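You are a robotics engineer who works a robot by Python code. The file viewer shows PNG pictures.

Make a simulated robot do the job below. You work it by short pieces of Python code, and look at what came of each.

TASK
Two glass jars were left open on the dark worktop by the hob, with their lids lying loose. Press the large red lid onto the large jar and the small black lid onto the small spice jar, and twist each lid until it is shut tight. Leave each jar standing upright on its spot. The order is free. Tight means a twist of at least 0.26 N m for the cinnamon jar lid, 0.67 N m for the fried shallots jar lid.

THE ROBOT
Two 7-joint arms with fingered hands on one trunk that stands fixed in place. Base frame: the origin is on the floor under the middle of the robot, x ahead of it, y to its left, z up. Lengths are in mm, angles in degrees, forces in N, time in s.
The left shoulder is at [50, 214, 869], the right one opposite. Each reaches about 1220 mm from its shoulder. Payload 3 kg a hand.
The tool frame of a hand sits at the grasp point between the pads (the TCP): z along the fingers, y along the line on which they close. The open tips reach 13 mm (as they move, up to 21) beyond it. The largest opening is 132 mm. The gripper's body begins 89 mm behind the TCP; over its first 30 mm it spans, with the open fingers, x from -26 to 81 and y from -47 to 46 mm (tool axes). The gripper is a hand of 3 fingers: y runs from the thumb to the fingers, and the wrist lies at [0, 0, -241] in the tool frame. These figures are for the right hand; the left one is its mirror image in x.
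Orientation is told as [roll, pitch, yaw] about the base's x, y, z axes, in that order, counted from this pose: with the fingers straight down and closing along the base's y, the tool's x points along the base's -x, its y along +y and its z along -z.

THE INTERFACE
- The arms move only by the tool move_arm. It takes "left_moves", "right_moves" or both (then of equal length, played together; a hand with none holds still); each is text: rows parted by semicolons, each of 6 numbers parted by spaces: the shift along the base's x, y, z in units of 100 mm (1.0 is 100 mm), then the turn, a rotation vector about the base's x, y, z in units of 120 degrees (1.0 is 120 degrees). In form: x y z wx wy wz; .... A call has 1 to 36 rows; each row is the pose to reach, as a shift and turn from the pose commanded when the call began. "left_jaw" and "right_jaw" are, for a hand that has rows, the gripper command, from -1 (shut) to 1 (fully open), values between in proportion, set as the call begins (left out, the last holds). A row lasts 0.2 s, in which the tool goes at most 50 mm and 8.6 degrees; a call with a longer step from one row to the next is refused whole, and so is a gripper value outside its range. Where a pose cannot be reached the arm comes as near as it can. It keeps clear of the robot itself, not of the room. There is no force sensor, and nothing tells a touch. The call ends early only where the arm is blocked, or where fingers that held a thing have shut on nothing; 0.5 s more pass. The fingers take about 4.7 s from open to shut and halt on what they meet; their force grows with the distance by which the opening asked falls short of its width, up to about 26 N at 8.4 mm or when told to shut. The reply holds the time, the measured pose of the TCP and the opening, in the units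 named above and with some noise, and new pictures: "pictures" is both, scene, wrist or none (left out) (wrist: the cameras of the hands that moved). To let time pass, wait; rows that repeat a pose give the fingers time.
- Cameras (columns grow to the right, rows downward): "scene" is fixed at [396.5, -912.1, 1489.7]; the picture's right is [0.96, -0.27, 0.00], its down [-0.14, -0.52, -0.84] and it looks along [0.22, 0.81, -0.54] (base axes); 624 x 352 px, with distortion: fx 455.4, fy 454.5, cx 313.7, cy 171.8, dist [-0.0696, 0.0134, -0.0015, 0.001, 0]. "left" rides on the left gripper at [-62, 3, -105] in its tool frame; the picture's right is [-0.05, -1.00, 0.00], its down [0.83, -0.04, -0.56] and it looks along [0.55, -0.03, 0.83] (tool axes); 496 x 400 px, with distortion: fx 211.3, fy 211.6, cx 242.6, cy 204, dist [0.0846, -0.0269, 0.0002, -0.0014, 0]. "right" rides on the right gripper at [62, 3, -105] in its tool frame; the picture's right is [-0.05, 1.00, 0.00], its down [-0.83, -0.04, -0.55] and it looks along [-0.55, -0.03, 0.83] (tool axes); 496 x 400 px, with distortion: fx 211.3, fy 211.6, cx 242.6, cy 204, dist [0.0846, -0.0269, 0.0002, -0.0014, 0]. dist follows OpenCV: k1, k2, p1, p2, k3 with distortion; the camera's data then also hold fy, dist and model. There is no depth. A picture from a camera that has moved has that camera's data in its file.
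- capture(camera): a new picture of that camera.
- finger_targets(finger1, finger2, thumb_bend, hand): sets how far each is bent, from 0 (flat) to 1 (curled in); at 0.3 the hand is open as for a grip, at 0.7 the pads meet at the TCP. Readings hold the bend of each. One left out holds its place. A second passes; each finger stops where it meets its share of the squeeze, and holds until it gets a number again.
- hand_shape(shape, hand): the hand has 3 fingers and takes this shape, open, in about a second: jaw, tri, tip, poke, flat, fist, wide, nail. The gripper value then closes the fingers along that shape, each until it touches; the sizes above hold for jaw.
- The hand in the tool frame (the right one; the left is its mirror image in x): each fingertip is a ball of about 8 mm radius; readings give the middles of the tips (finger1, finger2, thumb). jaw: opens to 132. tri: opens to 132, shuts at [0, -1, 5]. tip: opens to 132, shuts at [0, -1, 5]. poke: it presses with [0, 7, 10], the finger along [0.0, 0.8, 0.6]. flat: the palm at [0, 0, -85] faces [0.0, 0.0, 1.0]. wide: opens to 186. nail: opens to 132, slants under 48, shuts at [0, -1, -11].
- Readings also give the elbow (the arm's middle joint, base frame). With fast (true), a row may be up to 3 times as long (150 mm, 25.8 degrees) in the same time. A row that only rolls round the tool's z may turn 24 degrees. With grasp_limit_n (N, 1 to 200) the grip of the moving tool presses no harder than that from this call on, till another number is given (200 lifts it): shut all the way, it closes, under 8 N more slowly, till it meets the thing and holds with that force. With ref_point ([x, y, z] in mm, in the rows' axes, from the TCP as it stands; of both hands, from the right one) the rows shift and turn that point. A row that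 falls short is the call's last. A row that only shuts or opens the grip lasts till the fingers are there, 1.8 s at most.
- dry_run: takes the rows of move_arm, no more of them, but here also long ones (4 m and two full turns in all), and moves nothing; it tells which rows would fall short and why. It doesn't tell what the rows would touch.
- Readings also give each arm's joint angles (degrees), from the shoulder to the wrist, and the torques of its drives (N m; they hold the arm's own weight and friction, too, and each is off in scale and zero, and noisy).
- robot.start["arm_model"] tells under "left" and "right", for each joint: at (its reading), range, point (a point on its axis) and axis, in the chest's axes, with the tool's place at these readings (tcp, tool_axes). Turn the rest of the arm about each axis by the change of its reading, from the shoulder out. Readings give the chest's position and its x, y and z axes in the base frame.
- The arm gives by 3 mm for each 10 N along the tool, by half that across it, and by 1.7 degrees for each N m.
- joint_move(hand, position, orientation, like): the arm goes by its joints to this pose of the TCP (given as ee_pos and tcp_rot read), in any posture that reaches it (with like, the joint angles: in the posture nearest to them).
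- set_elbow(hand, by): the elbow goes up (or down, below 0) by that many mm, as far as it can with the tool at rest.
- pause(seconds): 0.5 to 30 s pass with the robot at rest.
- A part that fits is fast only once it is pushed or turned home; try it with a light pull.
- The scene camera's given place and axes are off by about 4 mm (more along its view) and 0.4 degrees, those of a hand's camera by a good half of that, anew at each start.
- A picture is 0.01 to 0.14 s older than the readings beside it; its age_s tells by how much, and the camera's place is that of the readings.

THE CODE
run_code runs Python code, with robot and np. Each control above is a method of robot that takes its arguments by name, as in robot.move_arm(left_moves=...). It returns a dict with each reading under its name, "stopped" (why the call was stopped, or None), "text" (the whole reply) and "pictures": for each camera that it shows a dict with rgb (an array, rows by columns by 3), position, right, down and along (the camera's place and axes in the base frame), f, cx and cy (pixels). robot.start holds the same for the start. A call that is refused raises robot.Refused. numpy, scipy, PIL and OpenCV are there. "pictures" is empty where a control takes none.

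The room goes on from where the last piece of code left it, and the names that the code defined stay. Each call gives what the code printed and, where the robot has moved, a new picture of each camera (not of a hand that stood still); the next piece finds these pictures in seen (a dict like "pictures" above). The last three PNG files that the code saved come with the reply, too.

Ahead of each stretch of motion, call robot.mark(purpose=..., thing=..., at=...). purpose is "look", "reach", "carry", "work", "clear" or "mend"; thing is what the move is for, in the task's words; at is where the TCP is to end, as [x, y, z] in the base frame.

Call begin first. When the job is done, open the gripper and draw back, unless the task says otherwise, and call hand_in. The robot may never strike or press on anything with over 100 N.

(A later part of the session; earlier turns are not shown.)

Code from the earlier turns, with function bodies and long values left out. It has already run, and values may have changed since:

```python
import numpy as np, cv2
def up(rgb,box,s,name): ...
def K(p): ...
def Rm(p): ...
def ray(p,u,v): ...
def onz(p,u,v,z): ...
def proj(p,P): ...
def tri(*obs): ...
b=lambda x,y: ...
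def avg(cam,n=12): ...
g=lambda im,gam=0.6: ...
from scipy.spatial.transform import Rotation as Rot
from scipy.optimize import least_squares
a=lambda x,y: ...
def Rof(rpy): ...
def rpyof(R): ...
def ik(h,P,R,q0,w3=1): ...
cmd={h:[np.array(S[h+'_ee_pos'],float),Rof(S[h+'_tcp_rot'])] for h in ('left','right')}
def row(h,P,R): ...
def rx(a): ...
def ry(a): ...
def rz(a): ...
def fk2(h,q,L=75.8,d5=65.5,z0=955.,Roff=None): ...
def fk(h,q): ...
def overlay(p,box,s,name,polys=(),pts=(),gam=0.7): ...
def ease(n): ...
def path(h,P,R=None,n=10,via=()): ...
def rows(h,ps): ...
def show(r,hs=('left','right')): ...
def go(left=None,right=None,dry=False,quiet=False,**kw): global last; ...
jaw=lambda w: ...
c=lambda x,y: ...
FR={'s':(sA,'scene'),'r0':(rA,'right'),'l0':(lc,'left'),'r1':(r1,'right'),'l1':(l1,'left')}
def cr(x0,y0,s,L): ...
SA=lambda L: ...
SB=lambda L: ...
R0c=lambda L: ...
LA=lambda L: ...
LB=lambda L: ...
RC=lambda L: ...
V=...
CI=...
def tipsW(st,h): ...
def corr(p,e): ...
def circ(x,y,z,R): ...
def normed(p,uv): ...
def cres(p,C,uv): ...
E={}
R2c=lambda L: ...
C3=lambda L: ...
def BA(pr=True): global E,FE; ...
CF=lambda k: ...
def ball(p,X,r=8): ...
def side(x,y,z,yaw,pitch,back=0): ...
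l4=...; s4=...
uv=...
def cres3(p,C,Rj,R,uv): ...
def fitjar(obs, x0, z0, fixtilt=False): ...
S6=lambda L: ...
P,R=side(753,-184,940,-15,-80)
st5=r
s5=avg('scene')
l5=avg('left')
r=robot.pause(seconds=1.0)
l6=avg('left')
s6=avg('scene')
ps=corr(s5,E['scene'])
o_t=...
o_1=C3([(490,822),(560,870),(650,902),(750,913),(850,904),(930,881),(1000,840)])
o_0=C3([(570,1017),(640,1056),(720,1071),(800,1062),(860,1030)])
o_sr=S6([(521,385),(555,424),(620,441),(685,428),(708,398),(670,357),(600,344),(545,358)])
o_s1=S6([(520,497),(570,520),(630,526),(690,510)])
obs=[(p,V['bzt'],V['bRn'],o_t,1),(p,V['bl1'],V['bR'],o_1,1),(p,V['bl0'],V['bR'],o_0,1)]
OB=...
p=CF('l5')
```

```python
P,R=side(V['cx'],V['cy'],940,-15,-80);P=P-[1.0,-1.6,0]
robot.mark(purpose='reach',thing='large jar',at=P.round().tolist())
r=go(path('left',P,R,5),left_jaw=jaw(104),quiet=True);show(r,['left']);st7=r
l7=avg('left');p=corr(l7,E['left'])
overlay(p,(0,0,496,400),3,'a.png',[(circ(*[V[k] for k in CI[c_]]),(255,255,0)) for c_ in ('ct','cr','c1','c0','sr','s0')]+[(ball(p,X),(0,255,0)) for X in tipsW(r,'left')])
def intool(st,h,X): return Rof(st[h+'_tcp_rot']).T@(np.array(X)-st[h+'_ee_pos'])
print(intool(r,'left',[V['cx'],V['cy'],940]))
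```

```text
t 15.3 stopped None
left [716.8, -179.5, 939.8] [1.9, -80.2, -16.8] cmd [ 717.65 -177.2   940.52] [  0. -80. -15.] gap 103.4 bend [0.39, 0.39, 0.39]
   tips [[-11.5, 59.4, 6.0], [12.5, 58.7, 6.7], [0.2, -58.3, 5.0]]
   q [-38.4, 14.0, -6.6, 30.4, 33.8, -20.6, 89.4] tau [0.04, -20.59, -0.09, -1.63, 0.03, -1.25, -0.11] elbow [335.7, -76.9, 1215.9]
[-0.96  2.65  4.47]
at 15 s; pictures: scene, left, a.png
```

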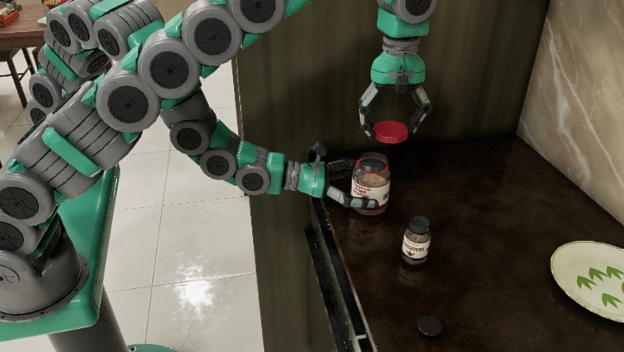

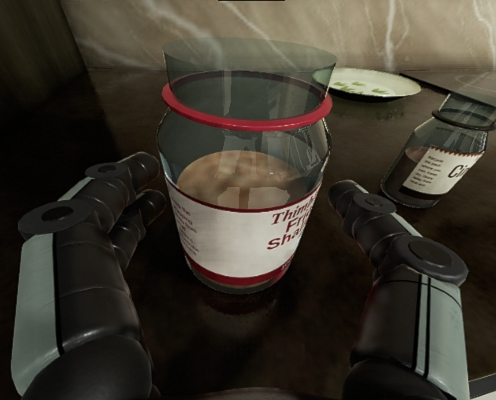

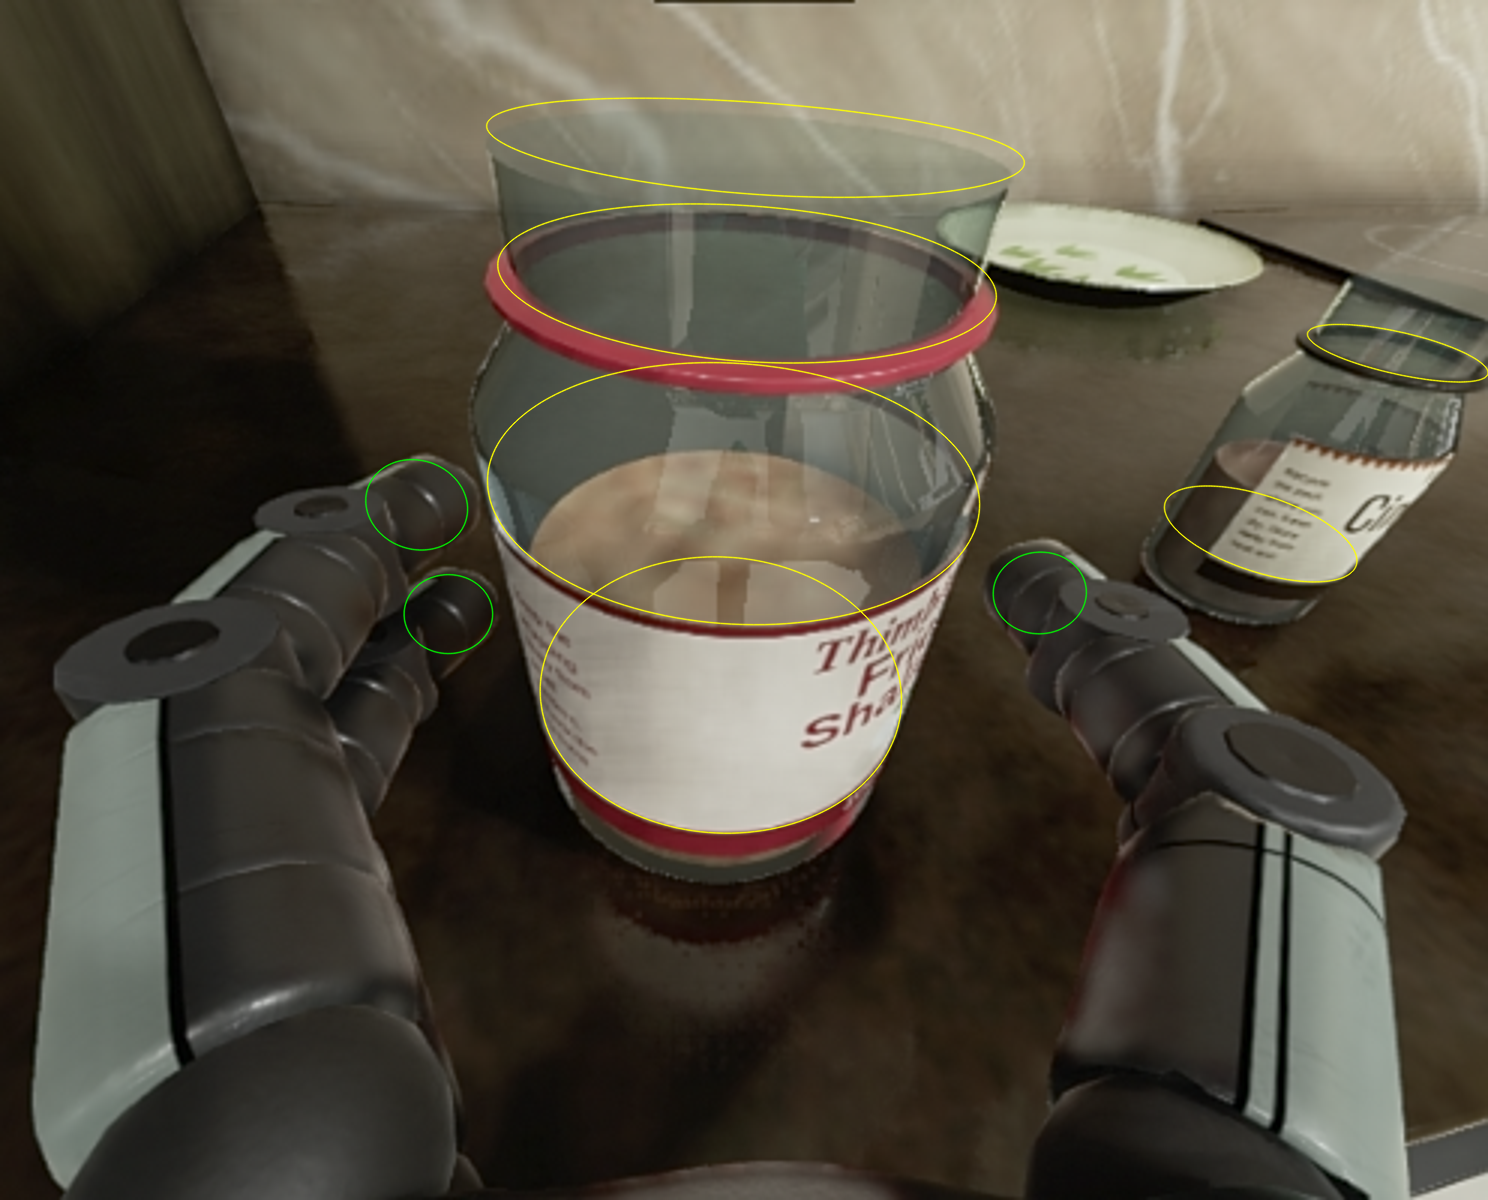

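```python
r=go(path('left',cmd['left'][0]+[2.2,0,0],None,6),left_jaw=-1,quiet=True);show(r,['left'])
Rr=Rof([0,0,78]);LID=np.array([0,2.2,0])
P=np.array([V['cx'],V['cy'],1030])-Rr@LID-[1.0,1.2,0]
robot.mark(purpose='carry',thing='large red lid',at=[round(P[0]),round(P[1]),1012])
r=go(right=path('right',P,Rr,7,via=[P+[0,0,35]]));st8=r
s8=avg('scene');l8=avg('left');r8=avg('right')
up(g(l8['rgb'],.6),(100,0,400,310),4,'a.png');up(g(s8['rgb'],.6),(320,120,430,225),10,'b.png');up(g(r8['rgb'],.6),(130,70,370,270),5,'c.png')
```

```text
t 18.6 stopped None
left [718.4, -178.1, 940.3] [2.0, -80.2, -16.8] cmd [ 719.85 -177.2   940.52] [  0. -80. -15.] gap 68.3 bend [0.47, 0.48, 0.51]
   tips [[-12.5, 45.0, 5.8], [11.8, 45.3, 4.4], [-0.7, -41.5, 4.1]]
   q [-38.4, 14.0, -6.6, 30.4, 33.8, -20.7, 89.3] tau [1.17, -18.4, 0.32, 0.5, 0.15, -0.47, -0.03] elbow [337.4, -75.1, 1216.0]
t 20.4 stopped None
left [718.4, -178.2, 940.3] [2.0, -80.2, -16.8] cmd [ 719.85 -177.2   940.52] [  0. -80. -15.] gap 68.3 bend [0.47, 0.48, 0.51]
   tips [[-12.5, 45.0, 5.8], [11.8, 45.3, 4.4], [-0.7, -41.5, 4.1]]
   q [-38.3, 14.0, -6.6, 30.4, 33.8, -20.7, 89.3] tau [0.5, -18.33, 0.1, 0.35, 0.08, -0.38, -0.04] elbow [337.4, -75.1, 1216.0]
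right [723.4, -178.9, 1028.9] [0.0, 0.1, 78.1] cmd [ 723.05 -179.78 1030.  ] [ 0.  0. 78.] gap 57.4 bend [0.52, 0.52, 0.53]
   tips [[11.3, 39.3, 5.1], [-11.5, 38.0, 5.2], [-0.1, -36.7, 4.1]]
   q [7.7, 15.3, -6.8, 8.7, 9.2, 32.8, -164.6] tau [0.12, -19.33, 2.81, -3.84, -0.15, -0.1, -0.03] elbow [473.8, -193.5, 1345.7]
at 20 s; pictures: scene, right, left, a.png, b.png, c.png
```

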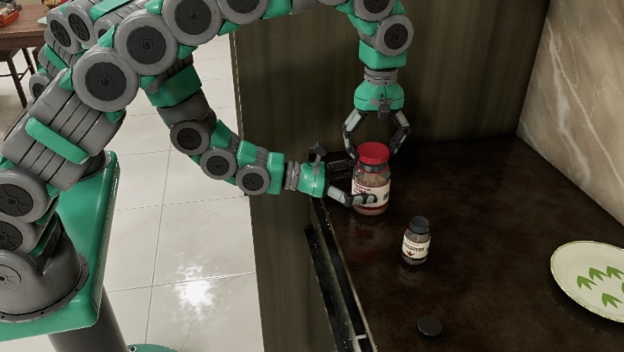

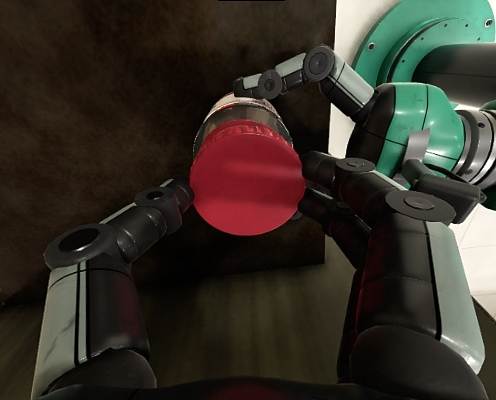

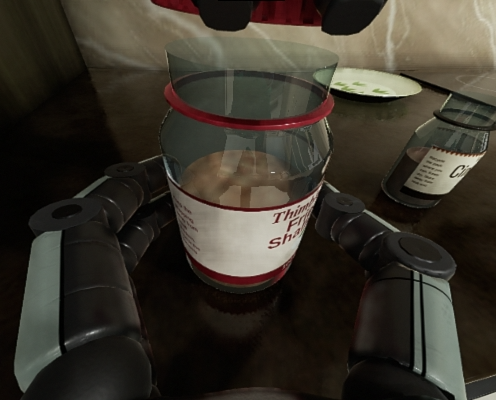

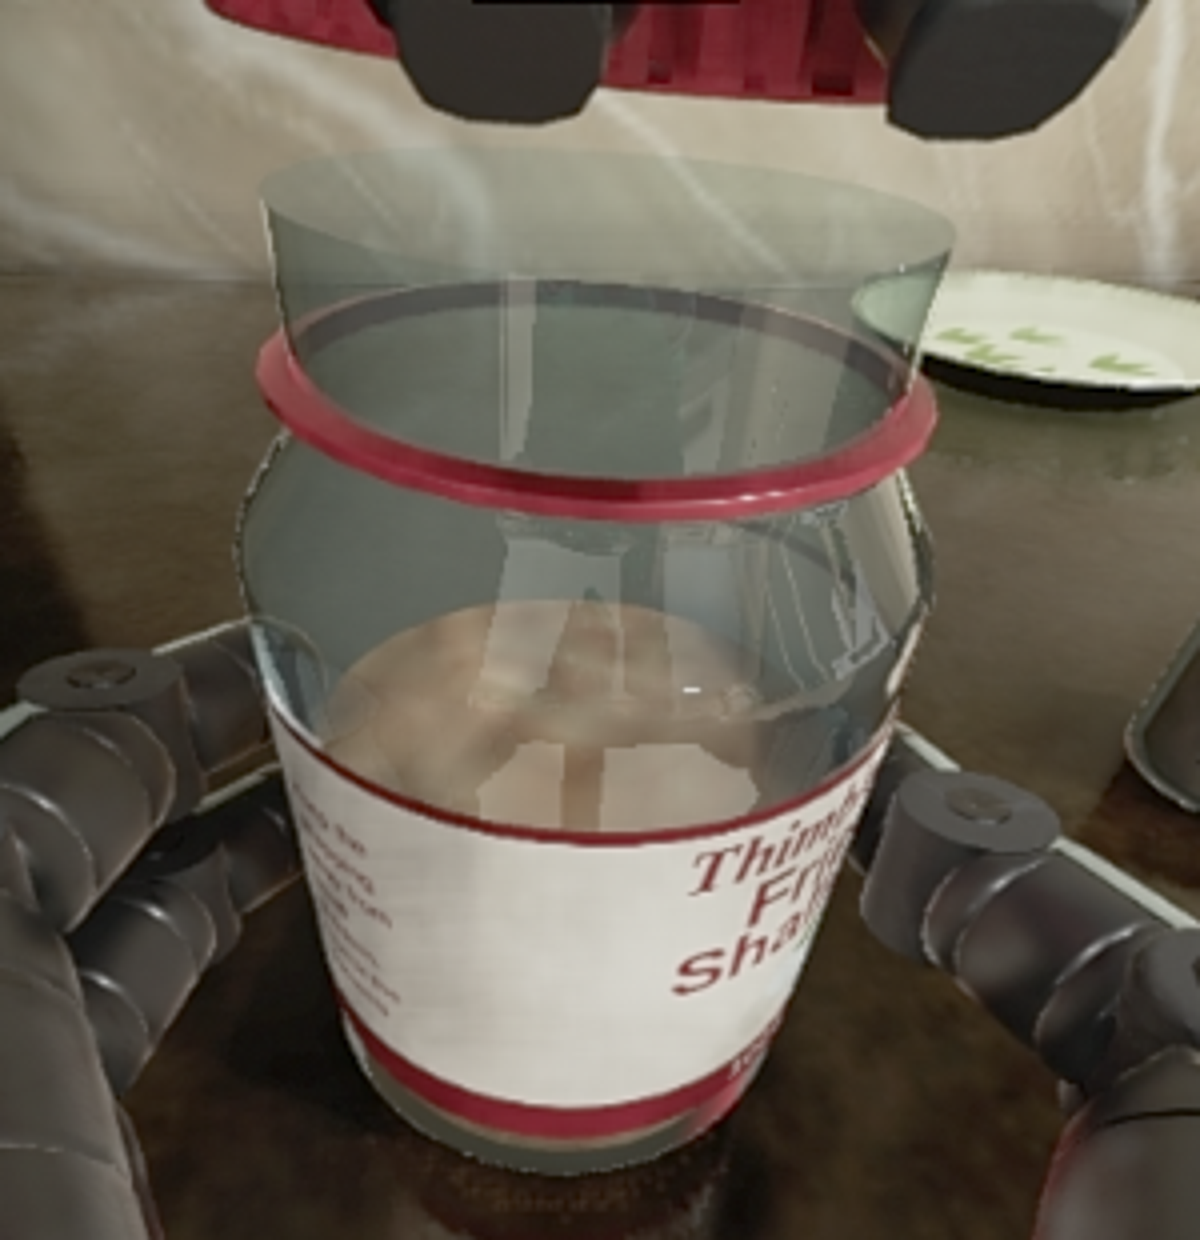

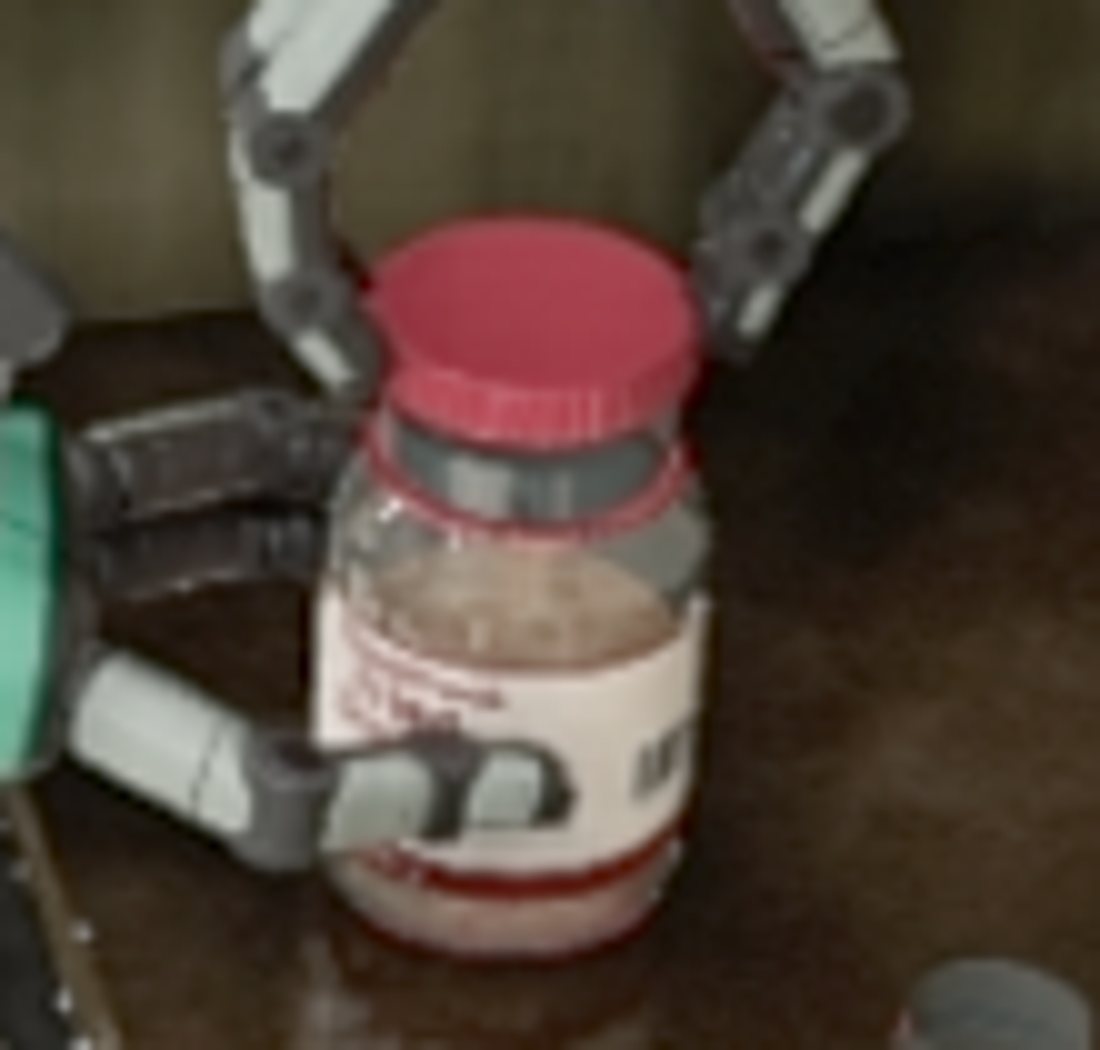

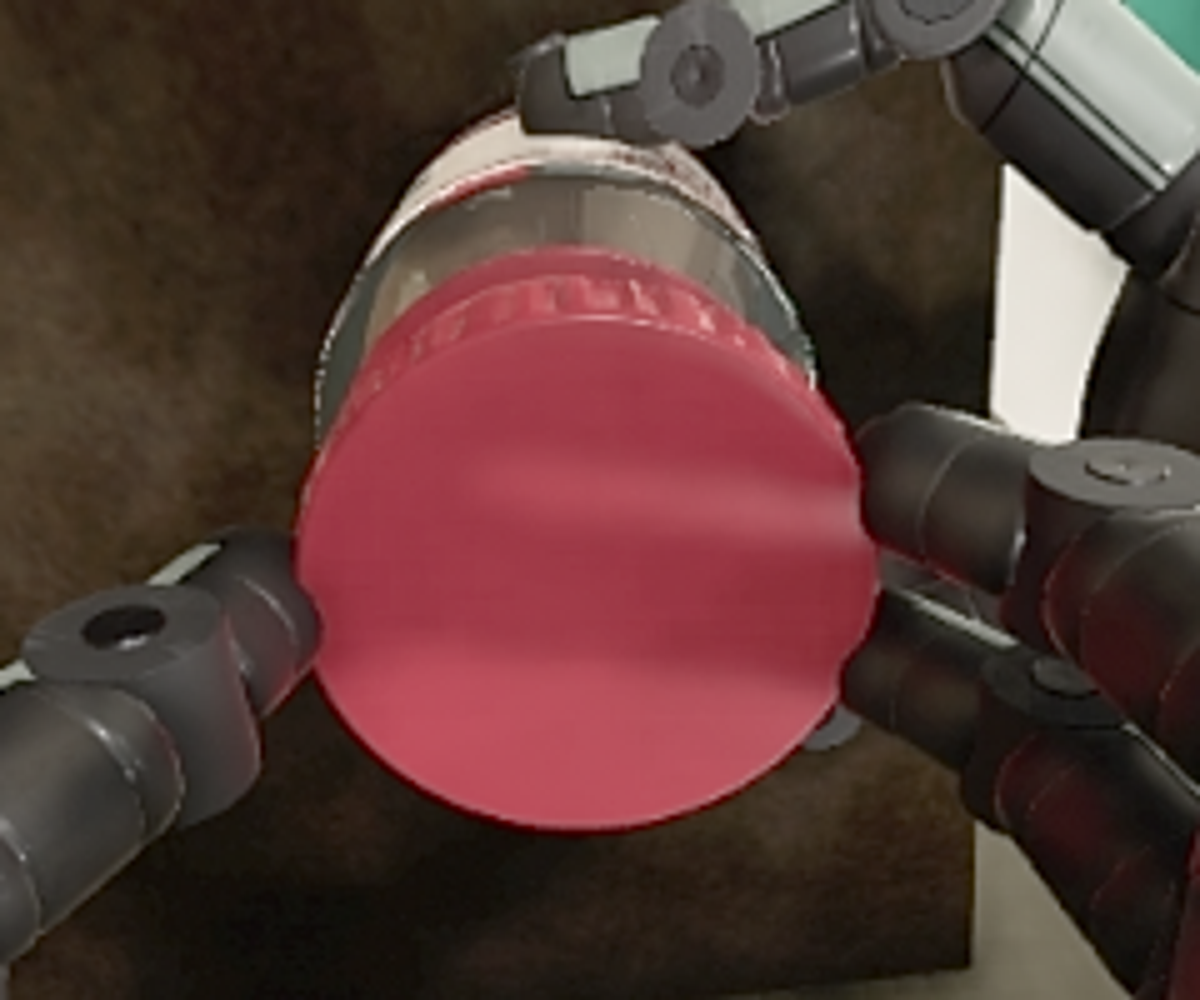

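```python
L8=lambda L:cr(100,0,4,L);S8=lambda L:cr(320,120,10,L);R8=lambda L:cr(130,70,5,L)
OB=[o for o in OB if o[0]!='l5'];FR.pop('l5')
FR['l8']=(l8,'left');FR['r8']=(r8,'right')
V.update(dx=722,dy=-178,lx=722,ly=-178,lz=1028,bRo=33.3,bzo=993.5)
CI.update(dr=('dx','dy','bzr','bRr'),do=('dx','dy','bzo','bRo'),dt=('dx','dy','bzt','bRn'),d1=('dx','dy','bl1','bR'),d0=('dx','dy','bl0','bR'),lt=('lx','ly','lz','rR'),lb=('lx','ly','lz-rz+T','rR'))
N=[('l8','dt',L8([(259,192),(300,161),(400,148),(550,148),(700,160),(850,186),(930,212),(956,238),(900,270),(780,282),(600,279),(500,271),(350,243)])),
('l8','do',L8([(255,372),(285,425),(380,475),(500,509),(650,522),(800,507),(890,470),(938,412)])),
('l8','d1',L8([(290,730),(350,778),(450,821),(580,838),(700,827),(800,795),(870,752)])),
('l8','d0',L8([(380,1045),(450,1088),(560,1108),(660,1094),(730,1052)])),
('l8','lb',L8([(210,14),(260,34),(330,50),(390,60),(610,88),(750,99),(880,103)])),
('l8','s0',C3([(1210,560),(1250,577),(1300,587),(1335,582)])),
('s','lt',S8([(525,216),(430,236),(372,295),(630,240),(698,315),(650,368),(535,393),(430,372)])),
('s','lb',S8([(530,450),(440,432),(620,434)])),
('s','dr',S8([(382,455),(440,515),(530,535),(620,518),(680,465)])),
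('s','d1',S8([(360,622),(440,660),(530,672),(620,660),(680,630)])),('s','d0',S8([(440,868),(520,876),(600,862),(660,832)])),
('r8','lt',R8([(590,313),(470,338),(370,410),(310,500),(297,560),(350,720),(450,802),(570,830),(700,805),(800,738),(878,580),(810,415),(710,338)])),
('r8','lb',R8([(585,276),(490,292),(690,294)])),
('r8','do',R8([(570,245),(480,263),(410,308),(660,263),(730,308)])),
]
OB+=[o for o in N if o[1]!='s0']
s=BA()
cv=lambda c_:[V[k] if k in V else eval(k,{},dict(V)) for k in CI[c_]]
print('lid in tool',intool(st8,'right',[V['lx'],V['ly'],V['lz']]),'jar in left',intool(st8,'left',[V['dx'],V['dy'],940]),FE['l8'],FE['r8'])
print('lid 3d',fitjar([(CF(f),cv(c_)[2],cv(c_)[3],uv,.4) for f,c_,uv in N if c_[0]=='l'],[722,-178,1028],V['lz']))
print('jar 3d',fitjar([(CF(f),cv(c_)[2],cv(c_)[3],uv,.4) for f,c_,uv in N if c_[0]=='d'],[722,-178,1008],V['bzt']))
overlay(CF('l8'),(100,0,400,310),4,'a.png',[(circ(*cv(c_)),(255,255,0)) for c_ in ('dt','do','d1','d0','lb')]+[(ball(CF('l8'),X),(0,255,0)) for X in tipsW(st8,'right')])
overlay(CF('r8'),(130,70,370,270),5,'b.png',[(circ(*cv(c_)),(255,255,0)) for c_ in ('do','d1','lt','lb')]+[(ball(CF('r8'),X),(0,255,0)) for X in tipsW(st8,'left')])
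```

```text
T=888.4(0.7) rx=716.5(0.4) ry=-213.6(0.4) rz=902.0(0.7) rR=32.9(0.1) bx=833.7(0.7) by=-201.8(0.5) bzr=993.2(0.6) bRr=31.7(0.2) bzt=1006.4(0.6) bRn=30.0(0.1) bl1=964.2(0.7) bl0=912.6(0.7) bR=39.2(0.3) sx=747.9(0.7) sy=-352.4(0.6) szr=960.5(0.7) sRr=17.7(0.2) szt=974.6(0.7) sRn=15.9(0.3) kx=697.1(0.9) ky=-514.2(0.9) kz=900.2(0.9) kR=19.2(0.2) sl1=945.1(1.1) sl0=906.4(1.2) sR=24.2(0.9) wx=490.8(4.0) wy=88.4(4.5) gx=804.4(1.2) gy=-228.3(0.6) gz=932.2(1.4) cx=722.7(0.7) cy=-178.6(0.7) dx=723.3(0.5) dy=-177.9(0.5) lx=721.1(0.5) ly=-179.7(0.5) lz=1029.7(0.7) bRo=33.4(0.2) bzo=992.4(0.6)
{'scene': array([ 2.46, -0.54, -1.02, -0.49, -0.13, -0.16]), 'left': array([-1.77, -1.46,  0.71,  0.07,  0.19, -0.12]), 'right': array([-0.26,  0.83, -0.72, -0.03,  0.17,  0.  ])} rms 1.011343596390522
lid in tool [ 1.23  2.05 -0.76] jar in left [-0.49  1.52  4.68] [ 0.01 -0.28  0.07 -0.    0.16 -0.18] [ 0.03  0.33 -0.47 -0.06  0.02  0.01]
lid 3d (array([ 721.79, -179.01, 1027.3 ,    2.71,    3.2 ]), np.float64(2.65), array([0.1 , 0.07, 0.01, 0.09, 0.36]))
jar 3d (array([ 723.37, -177.91, 1006.42,   -0.08,    0.04]), np.float64(1.24), array([0.08, 0.06, 0.04, 0.08, 0.06]))
at 20 s; pictures: a.png, b.png
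```

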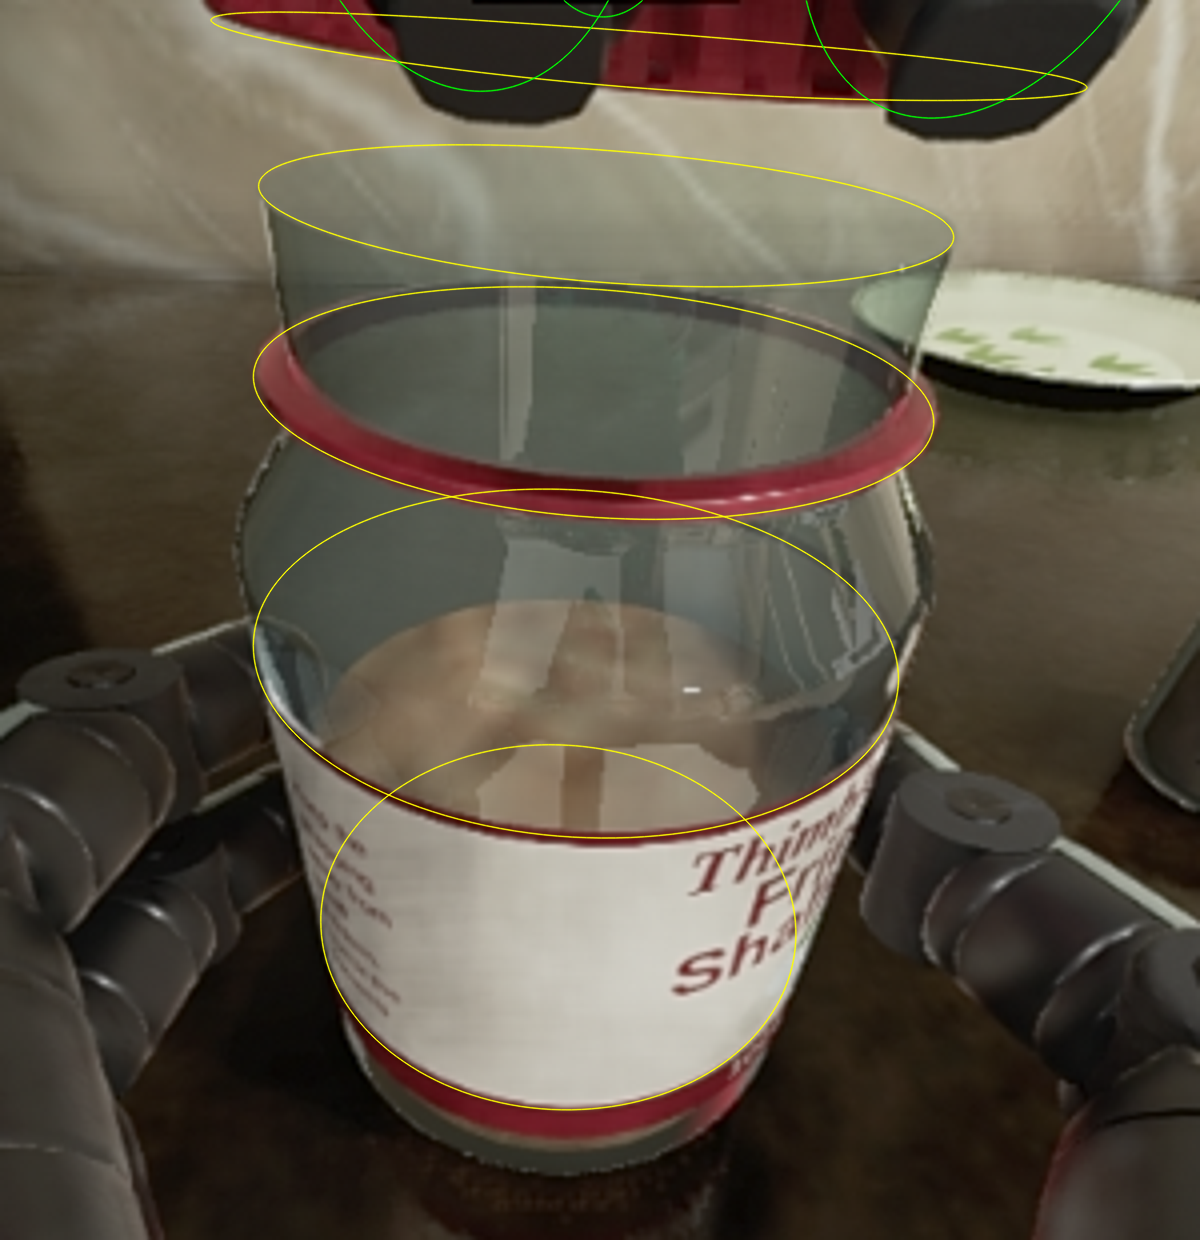

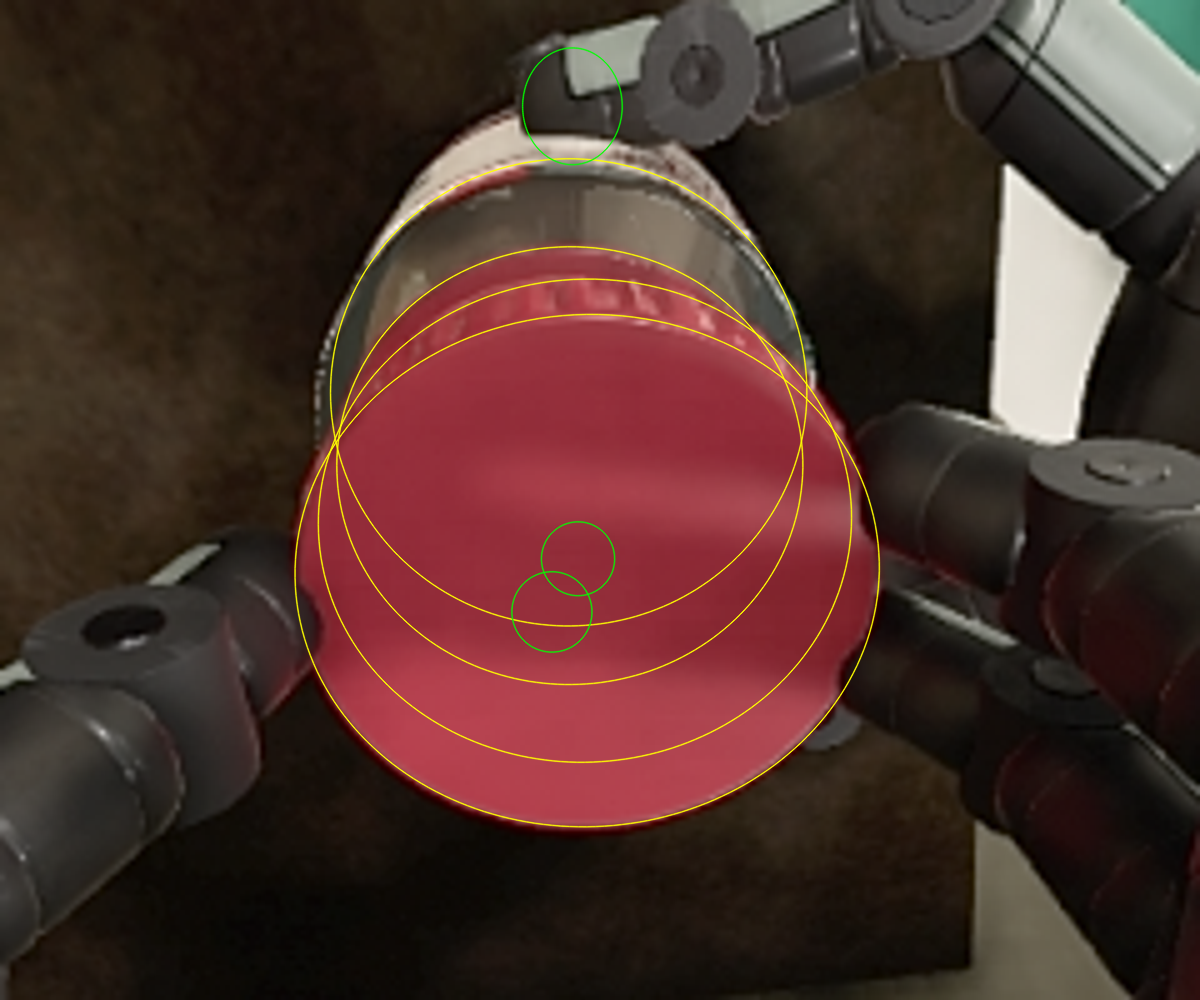

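```python
def jac(h,q):
    q=np.array(q,float);p,R,_=fk(h,q);J=np.zeros((6,7))
    for i in range(7):
        d=q.copy();d[i]+=1e-3;p2,R2,_=fk(h,d);J[:,i]=np.r_[(p2-p)/1000,Rot.from_matrix(R2@R.T).as_rotvec()]/np.radians(1e-3)
    return J/[1,3,2,4,1,3,1]
def fz(r,ref,h='right'):
    j=jac(h,r[h+'_joint angles'])[2];w=1/np.array([1,1,.5,.5,.3,.3,1]);d=np.array(r[h+'_joint torques'])-ref[h+'_joint torques'];return float((j*w)@(d*w)/((j*w)@(j*w)))
def brief(r,ref):
    print(r['time_s'],'pos',r['right_ee_pos'],'err',np.array(r['right_ee_pos'])-cmd['right'][0],'rot',r['right_tcp_rot'],'cyaw %.1f'%rpyof(cmd['right'][1])[2],'Fz %.1f'%fz(r,ref),'tau',r['right_joint torques'],'gap',r['right_finger_gap'],'q7',r['right_joint angles'][6],'| L',r['left_ee_pos'],r['left_joint torques'],r['left_finger_gap'])
P=cmd['right'][0]+[2.2,1.8,-14]
r=go(right=path('right',P,None,5,via=[P+[0,0,12]]),quiet=True);brief(r,st8)
for i in range(4):
    if fz(r,st8)>4 or r['right_ee_pos'][2]-cmd['right'][0][2]>1.2: break
    r=go(right=path('right',cmd['right'][0]-[0,0,2.5],None,1),quiet=True);brief(r,st8)
def look():
    global ls,ll,lr
    ls=corr(avg('scene'),E['scene']);ll=corr(avg('left'),E['left']);lr=corr(avg('right'),E['right'])
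look();st9=r;l9,r9=ll,lr
up(g(ll['rgb'],.6),(100,0,400,310),4,'a.png');up(g(lr['rgb'],.6),(130,70,370,270),5,'c.png')
```

```text
21.8 pos [726.8, -178.1, 1015.7] err [ 1.55 -0.12 -0.3 ] rot [0.0, 0.1, 78.1] cyaw 78.0 Fz 1.5 tau [-0.38, -19.11, 2.46, -5.07, 0.0, -0.11, 0.01] gap 57.4 q7 -164.5 | L [718.4, -178.2, 940.3] [0.1, -18.19, 0.09, 0.15, 0.07, -0.24, -0.07] 68.3
22.4 pos [725.9, -177.0, 1012.8] err [ 0.65  0.98 -0.7 ] rot [0.0, 0.1, 78.1] cyaw 78.0 Fz 0.8 tau [-0.47, -18.66, 2.36, -4.78, 0.03, -0.11, -0.01] gap 57.4 q7 -164.6 | L [718.4, -178.1, 940.2] [0.36, -17.94, 0.08, 0.54, 0.02, 0.0, -0.05] 68.3
22.9 pos [725.8, -177.6, 1013.2] err [0.55 0.38 2.2 ] rot [0.2, 0.2, 78.1] cyaw 78.0 Fz -1.6 tau [-0.2, -20.06, 2.03, -1.08, -0.14, -4.0, 0.03] gap 57.4 q7 -164.6 | L [718.5, -178.2, 940.3] [0.17, -18.18, -0.35, 0.95, 0.0, -0.32, -0.1] 68.3
at 23 s; pictures: scene, right, a.png, c.png
```

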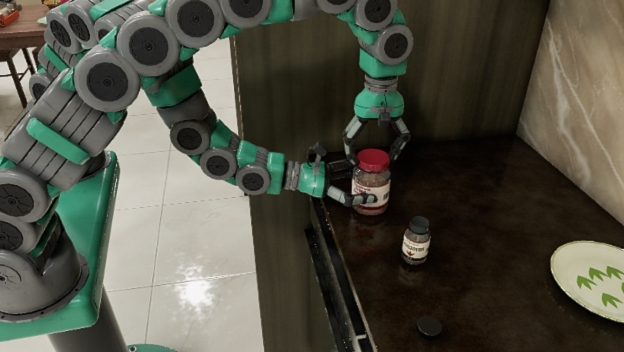

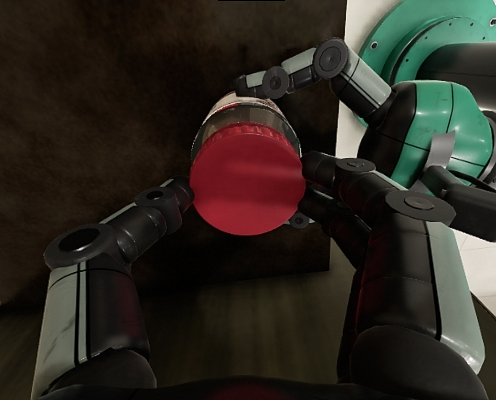

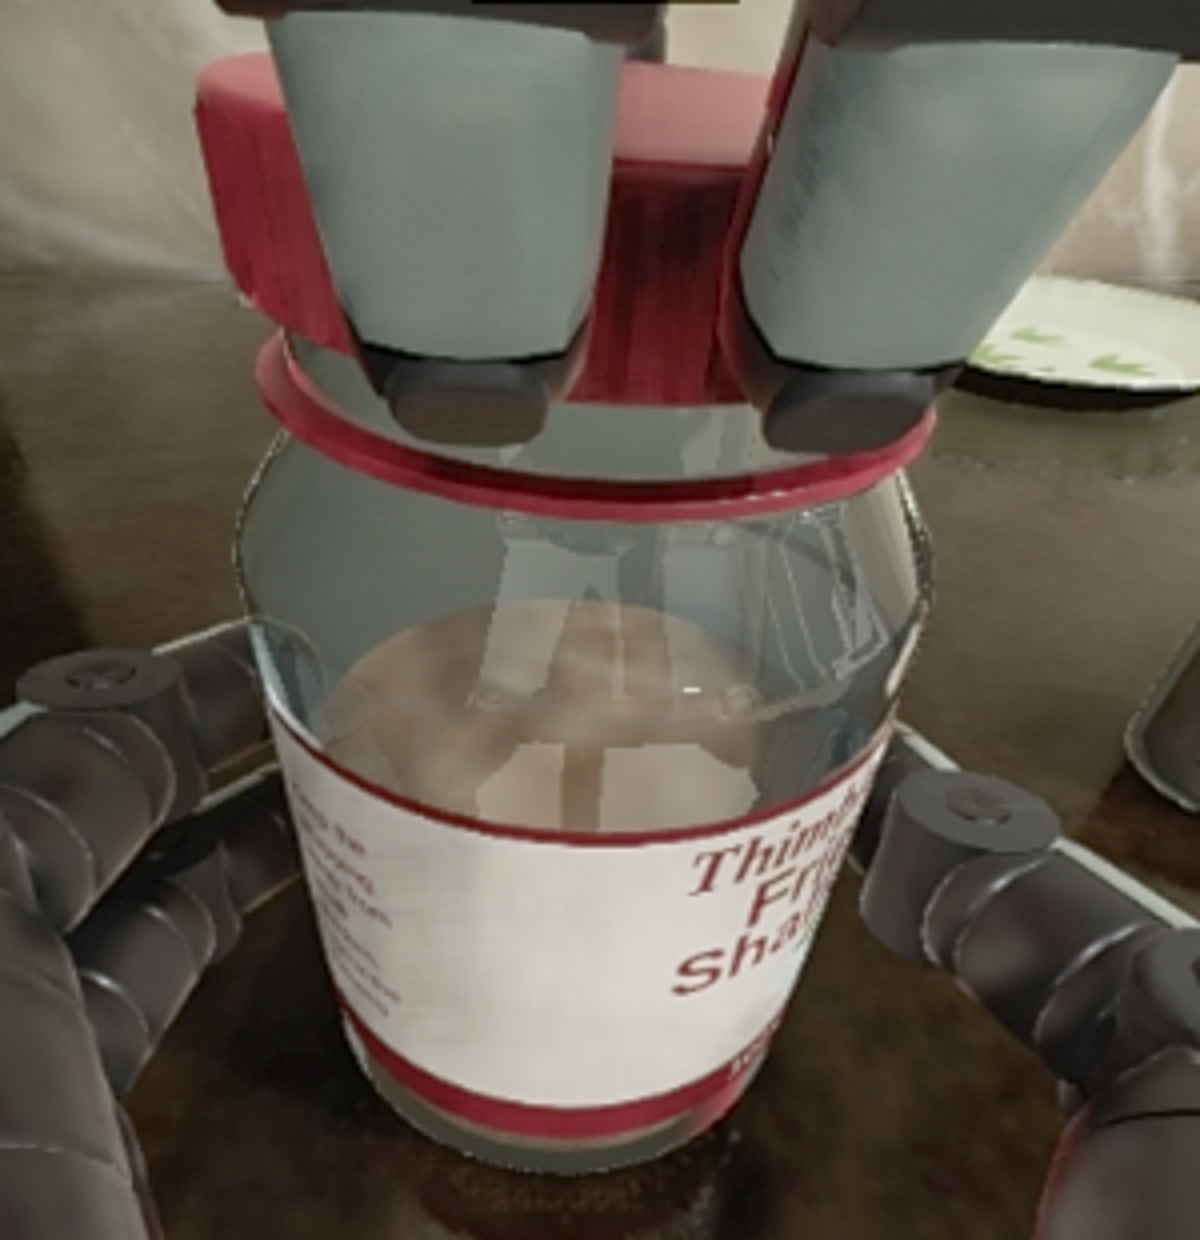

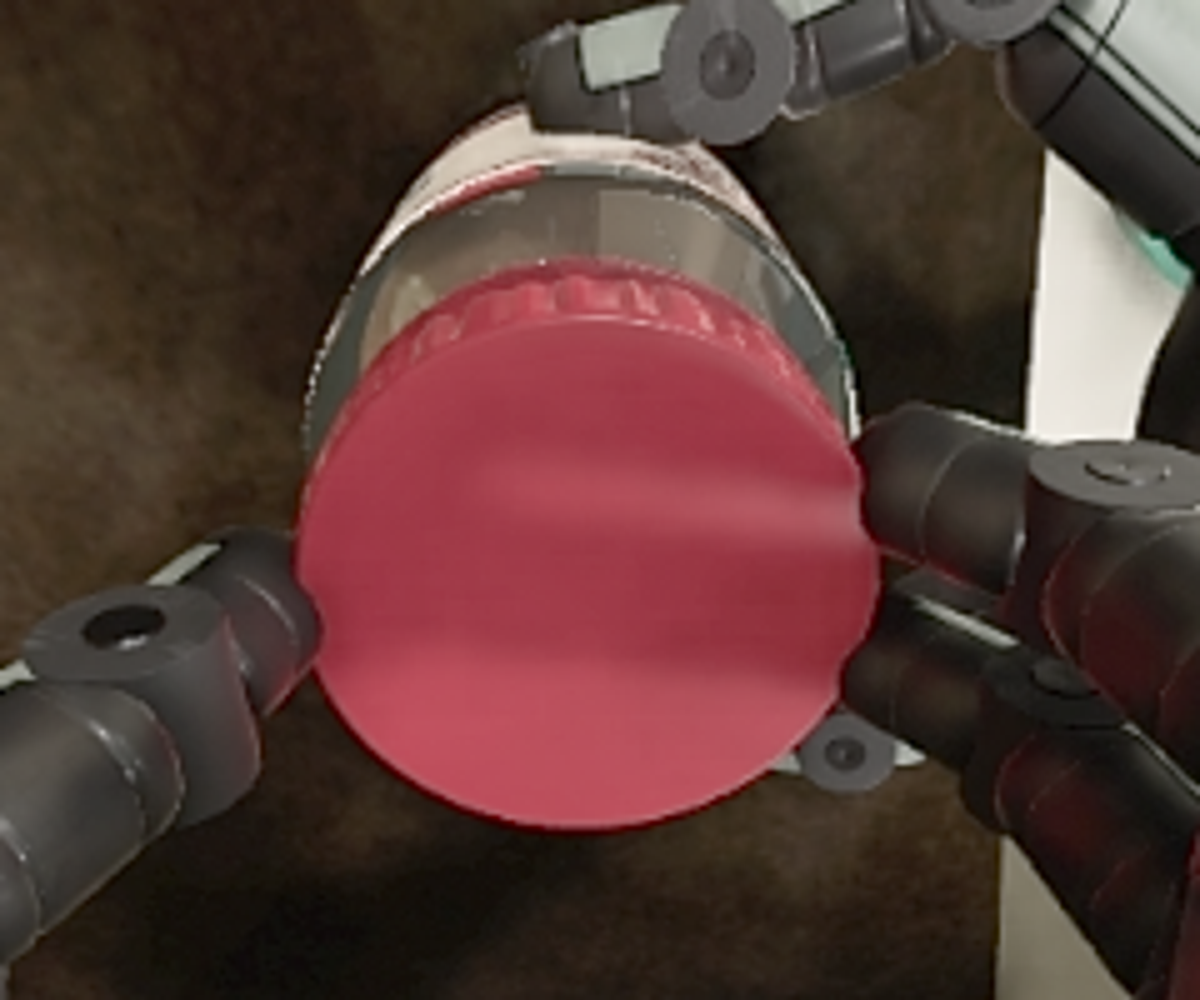

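```python
LID=np.array([0.7,2.1,0])
def twist(deg,dz,step=8.4,shift=(0,0)):
    n=int(np.ceil(abs(deg)/step));P0,Ra=cmd['right'];C=P0+Ra@LID;ps=[]
    for i in range(1,n+1):
        R=rz(-deg*i/n)@Ra;ps.append((C-R@LID+np.array([shift[0],shift[1],-dz])*i/n,R))
    r=go(right=ps,quiet=True);brief(r,st8);return r
robot.mark(purpose='work',thing='large red lid',at=[724,-178,1008])
r=twist(92,1.0)
look();l10=ll;st10=r
up(g(ll['rgb'],.6),(100,0,400,310),4,'a.png');up(g(lr['rgb'],.6),(130,70,370,270),5,'c.png')
```

```text
25.4 pos [722.6, -179.0, 1010.4] err [-0.62  1.43  0.4 ] rot [0.3, 0.4, -14.0] cyaw -14.0 Fz -4.9 tau [0.75, -14.09, 2.31, -2.41, -0.74, -1.64, 0.1] gap 57.4 q7 -73.1 | L [718.9, -178.5, 940.3] [0.66, -17.66, 0.4, 3.14, 0.19, -0.06, -0.07] 68.3
at 25 s; pictures: scene, right, a.png, c.png
```

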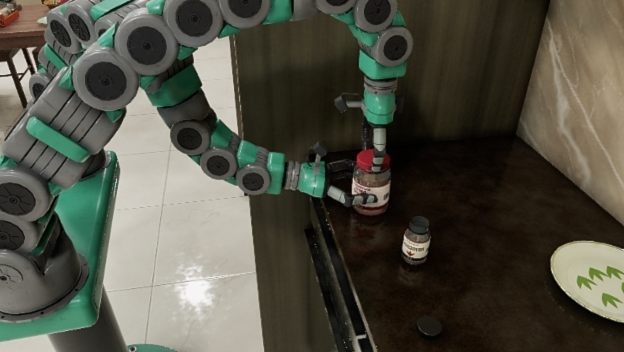

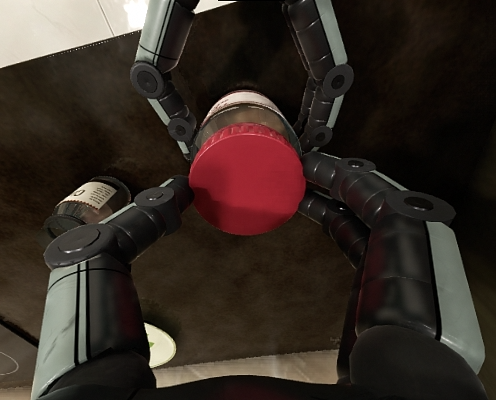

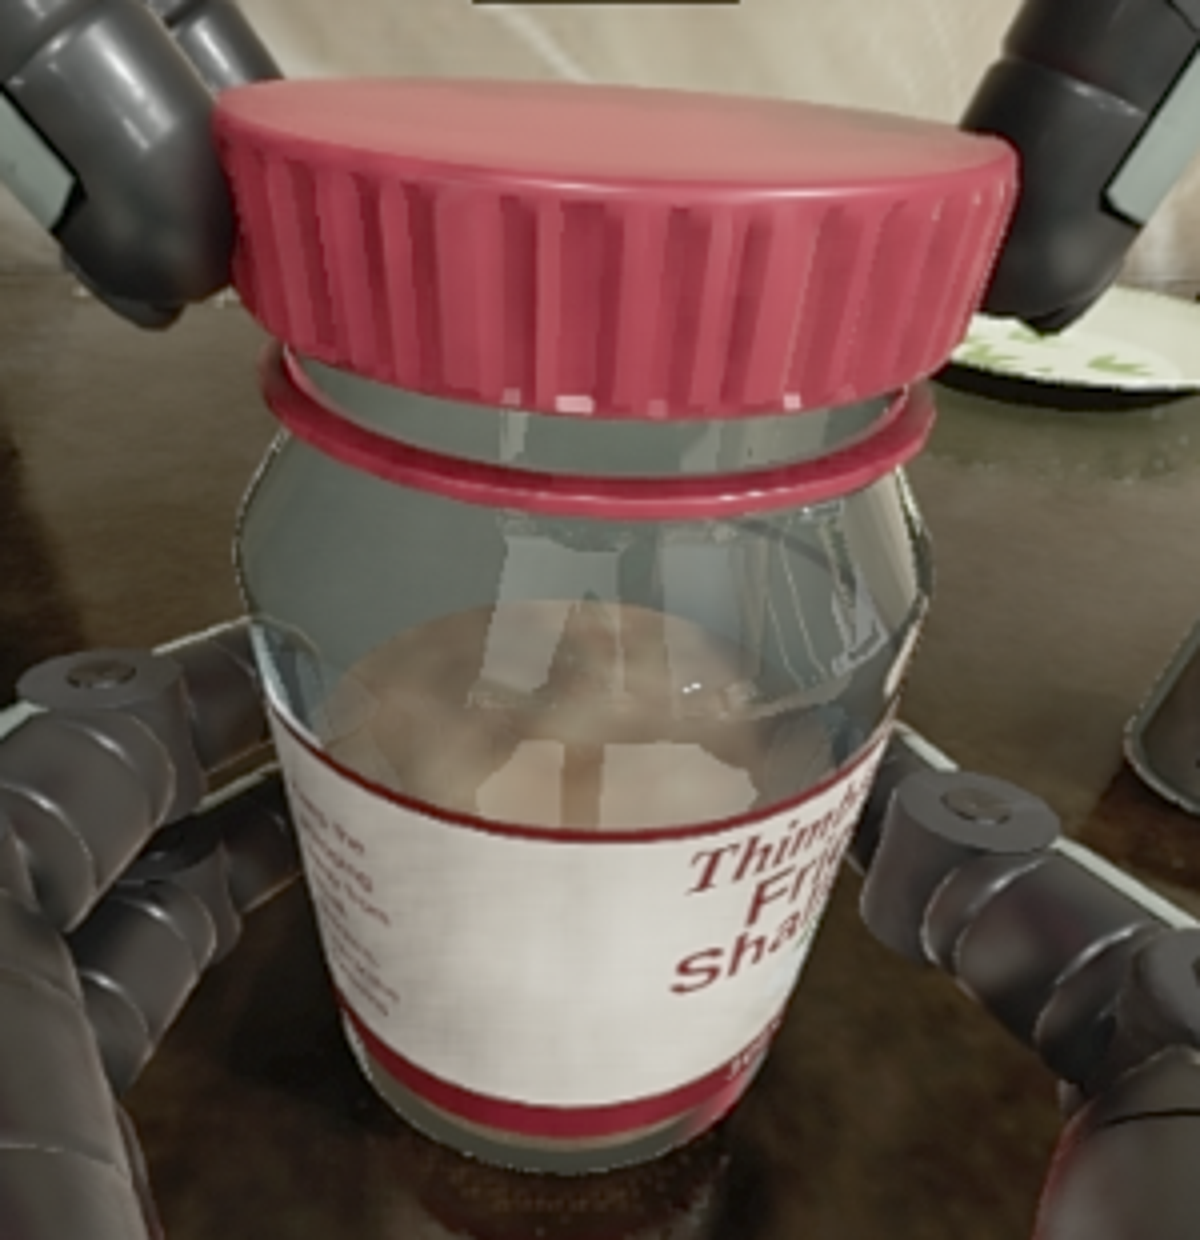

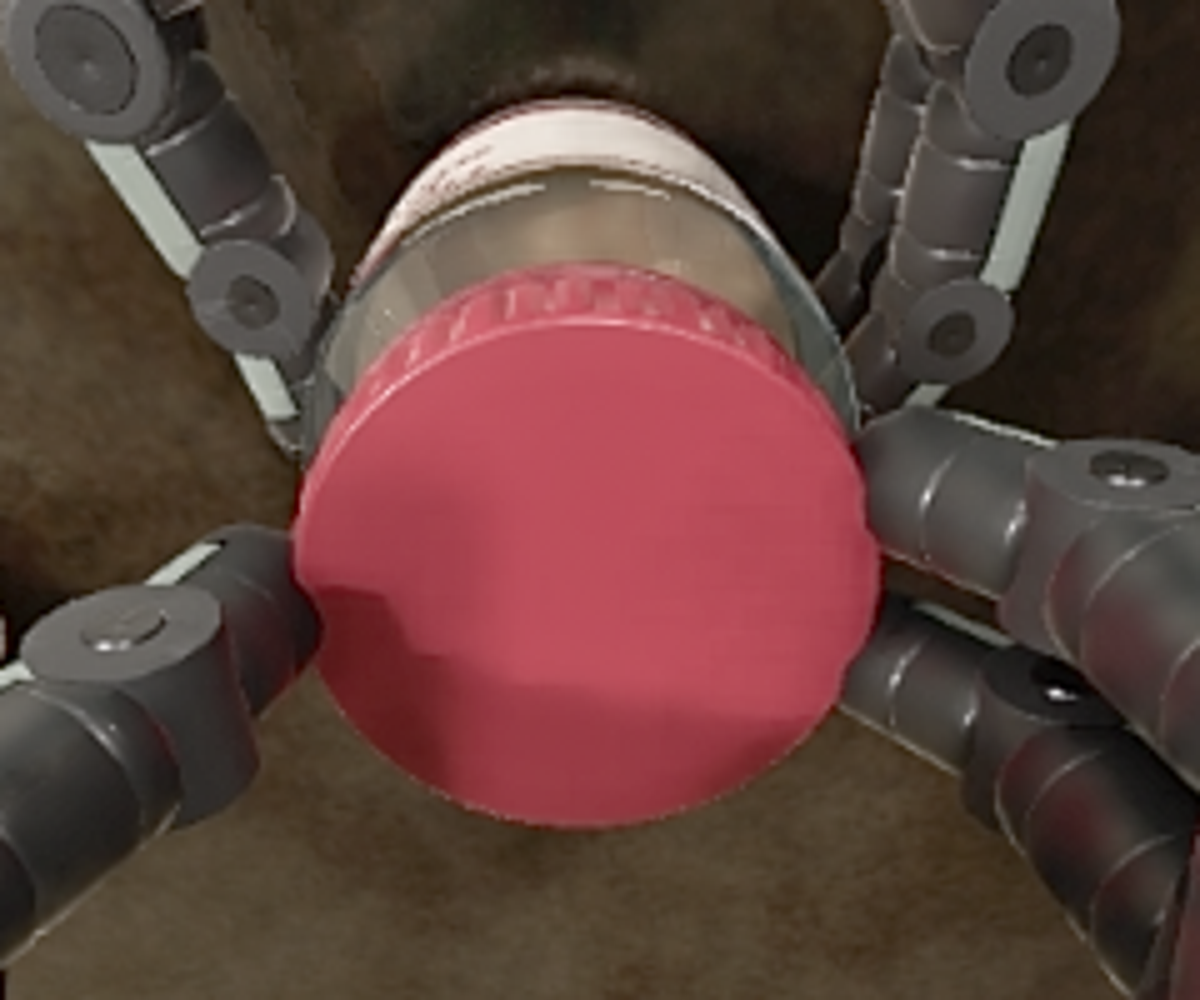

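```python
for d in (117,67,56):
    r=twist(d,d/360*3.4)
    if abs(r['right_joint torques'][6])>0.3 or r['stopped']: break
look();l11=ll;st11=r
up(g(ll['rgb'],.6),(100,0,400,310),4,'a.png');up(g(lr['rgb'],.6),(130,70,370,270),5,'c.png')
```

```text
28.6 pos [720.7, -177.7, 1009.7] err [-0.3  -0.32  0.81] rot [0.4, 0.3, -131.2] cyaw -131.0 Fz -20.1 tau [2.2, -8.74, 3.78, 4.23, -1.31, 1.92, 0.1] gap 57.6 q7 44.2 | L [718.4, -178.0, 940.1] [3.02, -18.08, 1.83, 4.21, 0.89, -0.03, 0.11] 68.3
30.6 pos [722.5, -175.7, 1008.6] err [-0.53  0.31  0.34] rot [0.3, 0.1, 163.9] cyaw 162.0 Fz -24.8 tau [2.65, -7.79, 4.12, 6.91, -0.82, 2.29, 1.04] gap 57.4 q7 109.6 | L [717.1, -179.3, 940.1] [3.55, -19.56, 2.63, 0.74, 1.71, -1.0, 0.23] 68.6
at 31 s; pictures: scene, right, a.png, c.png
```

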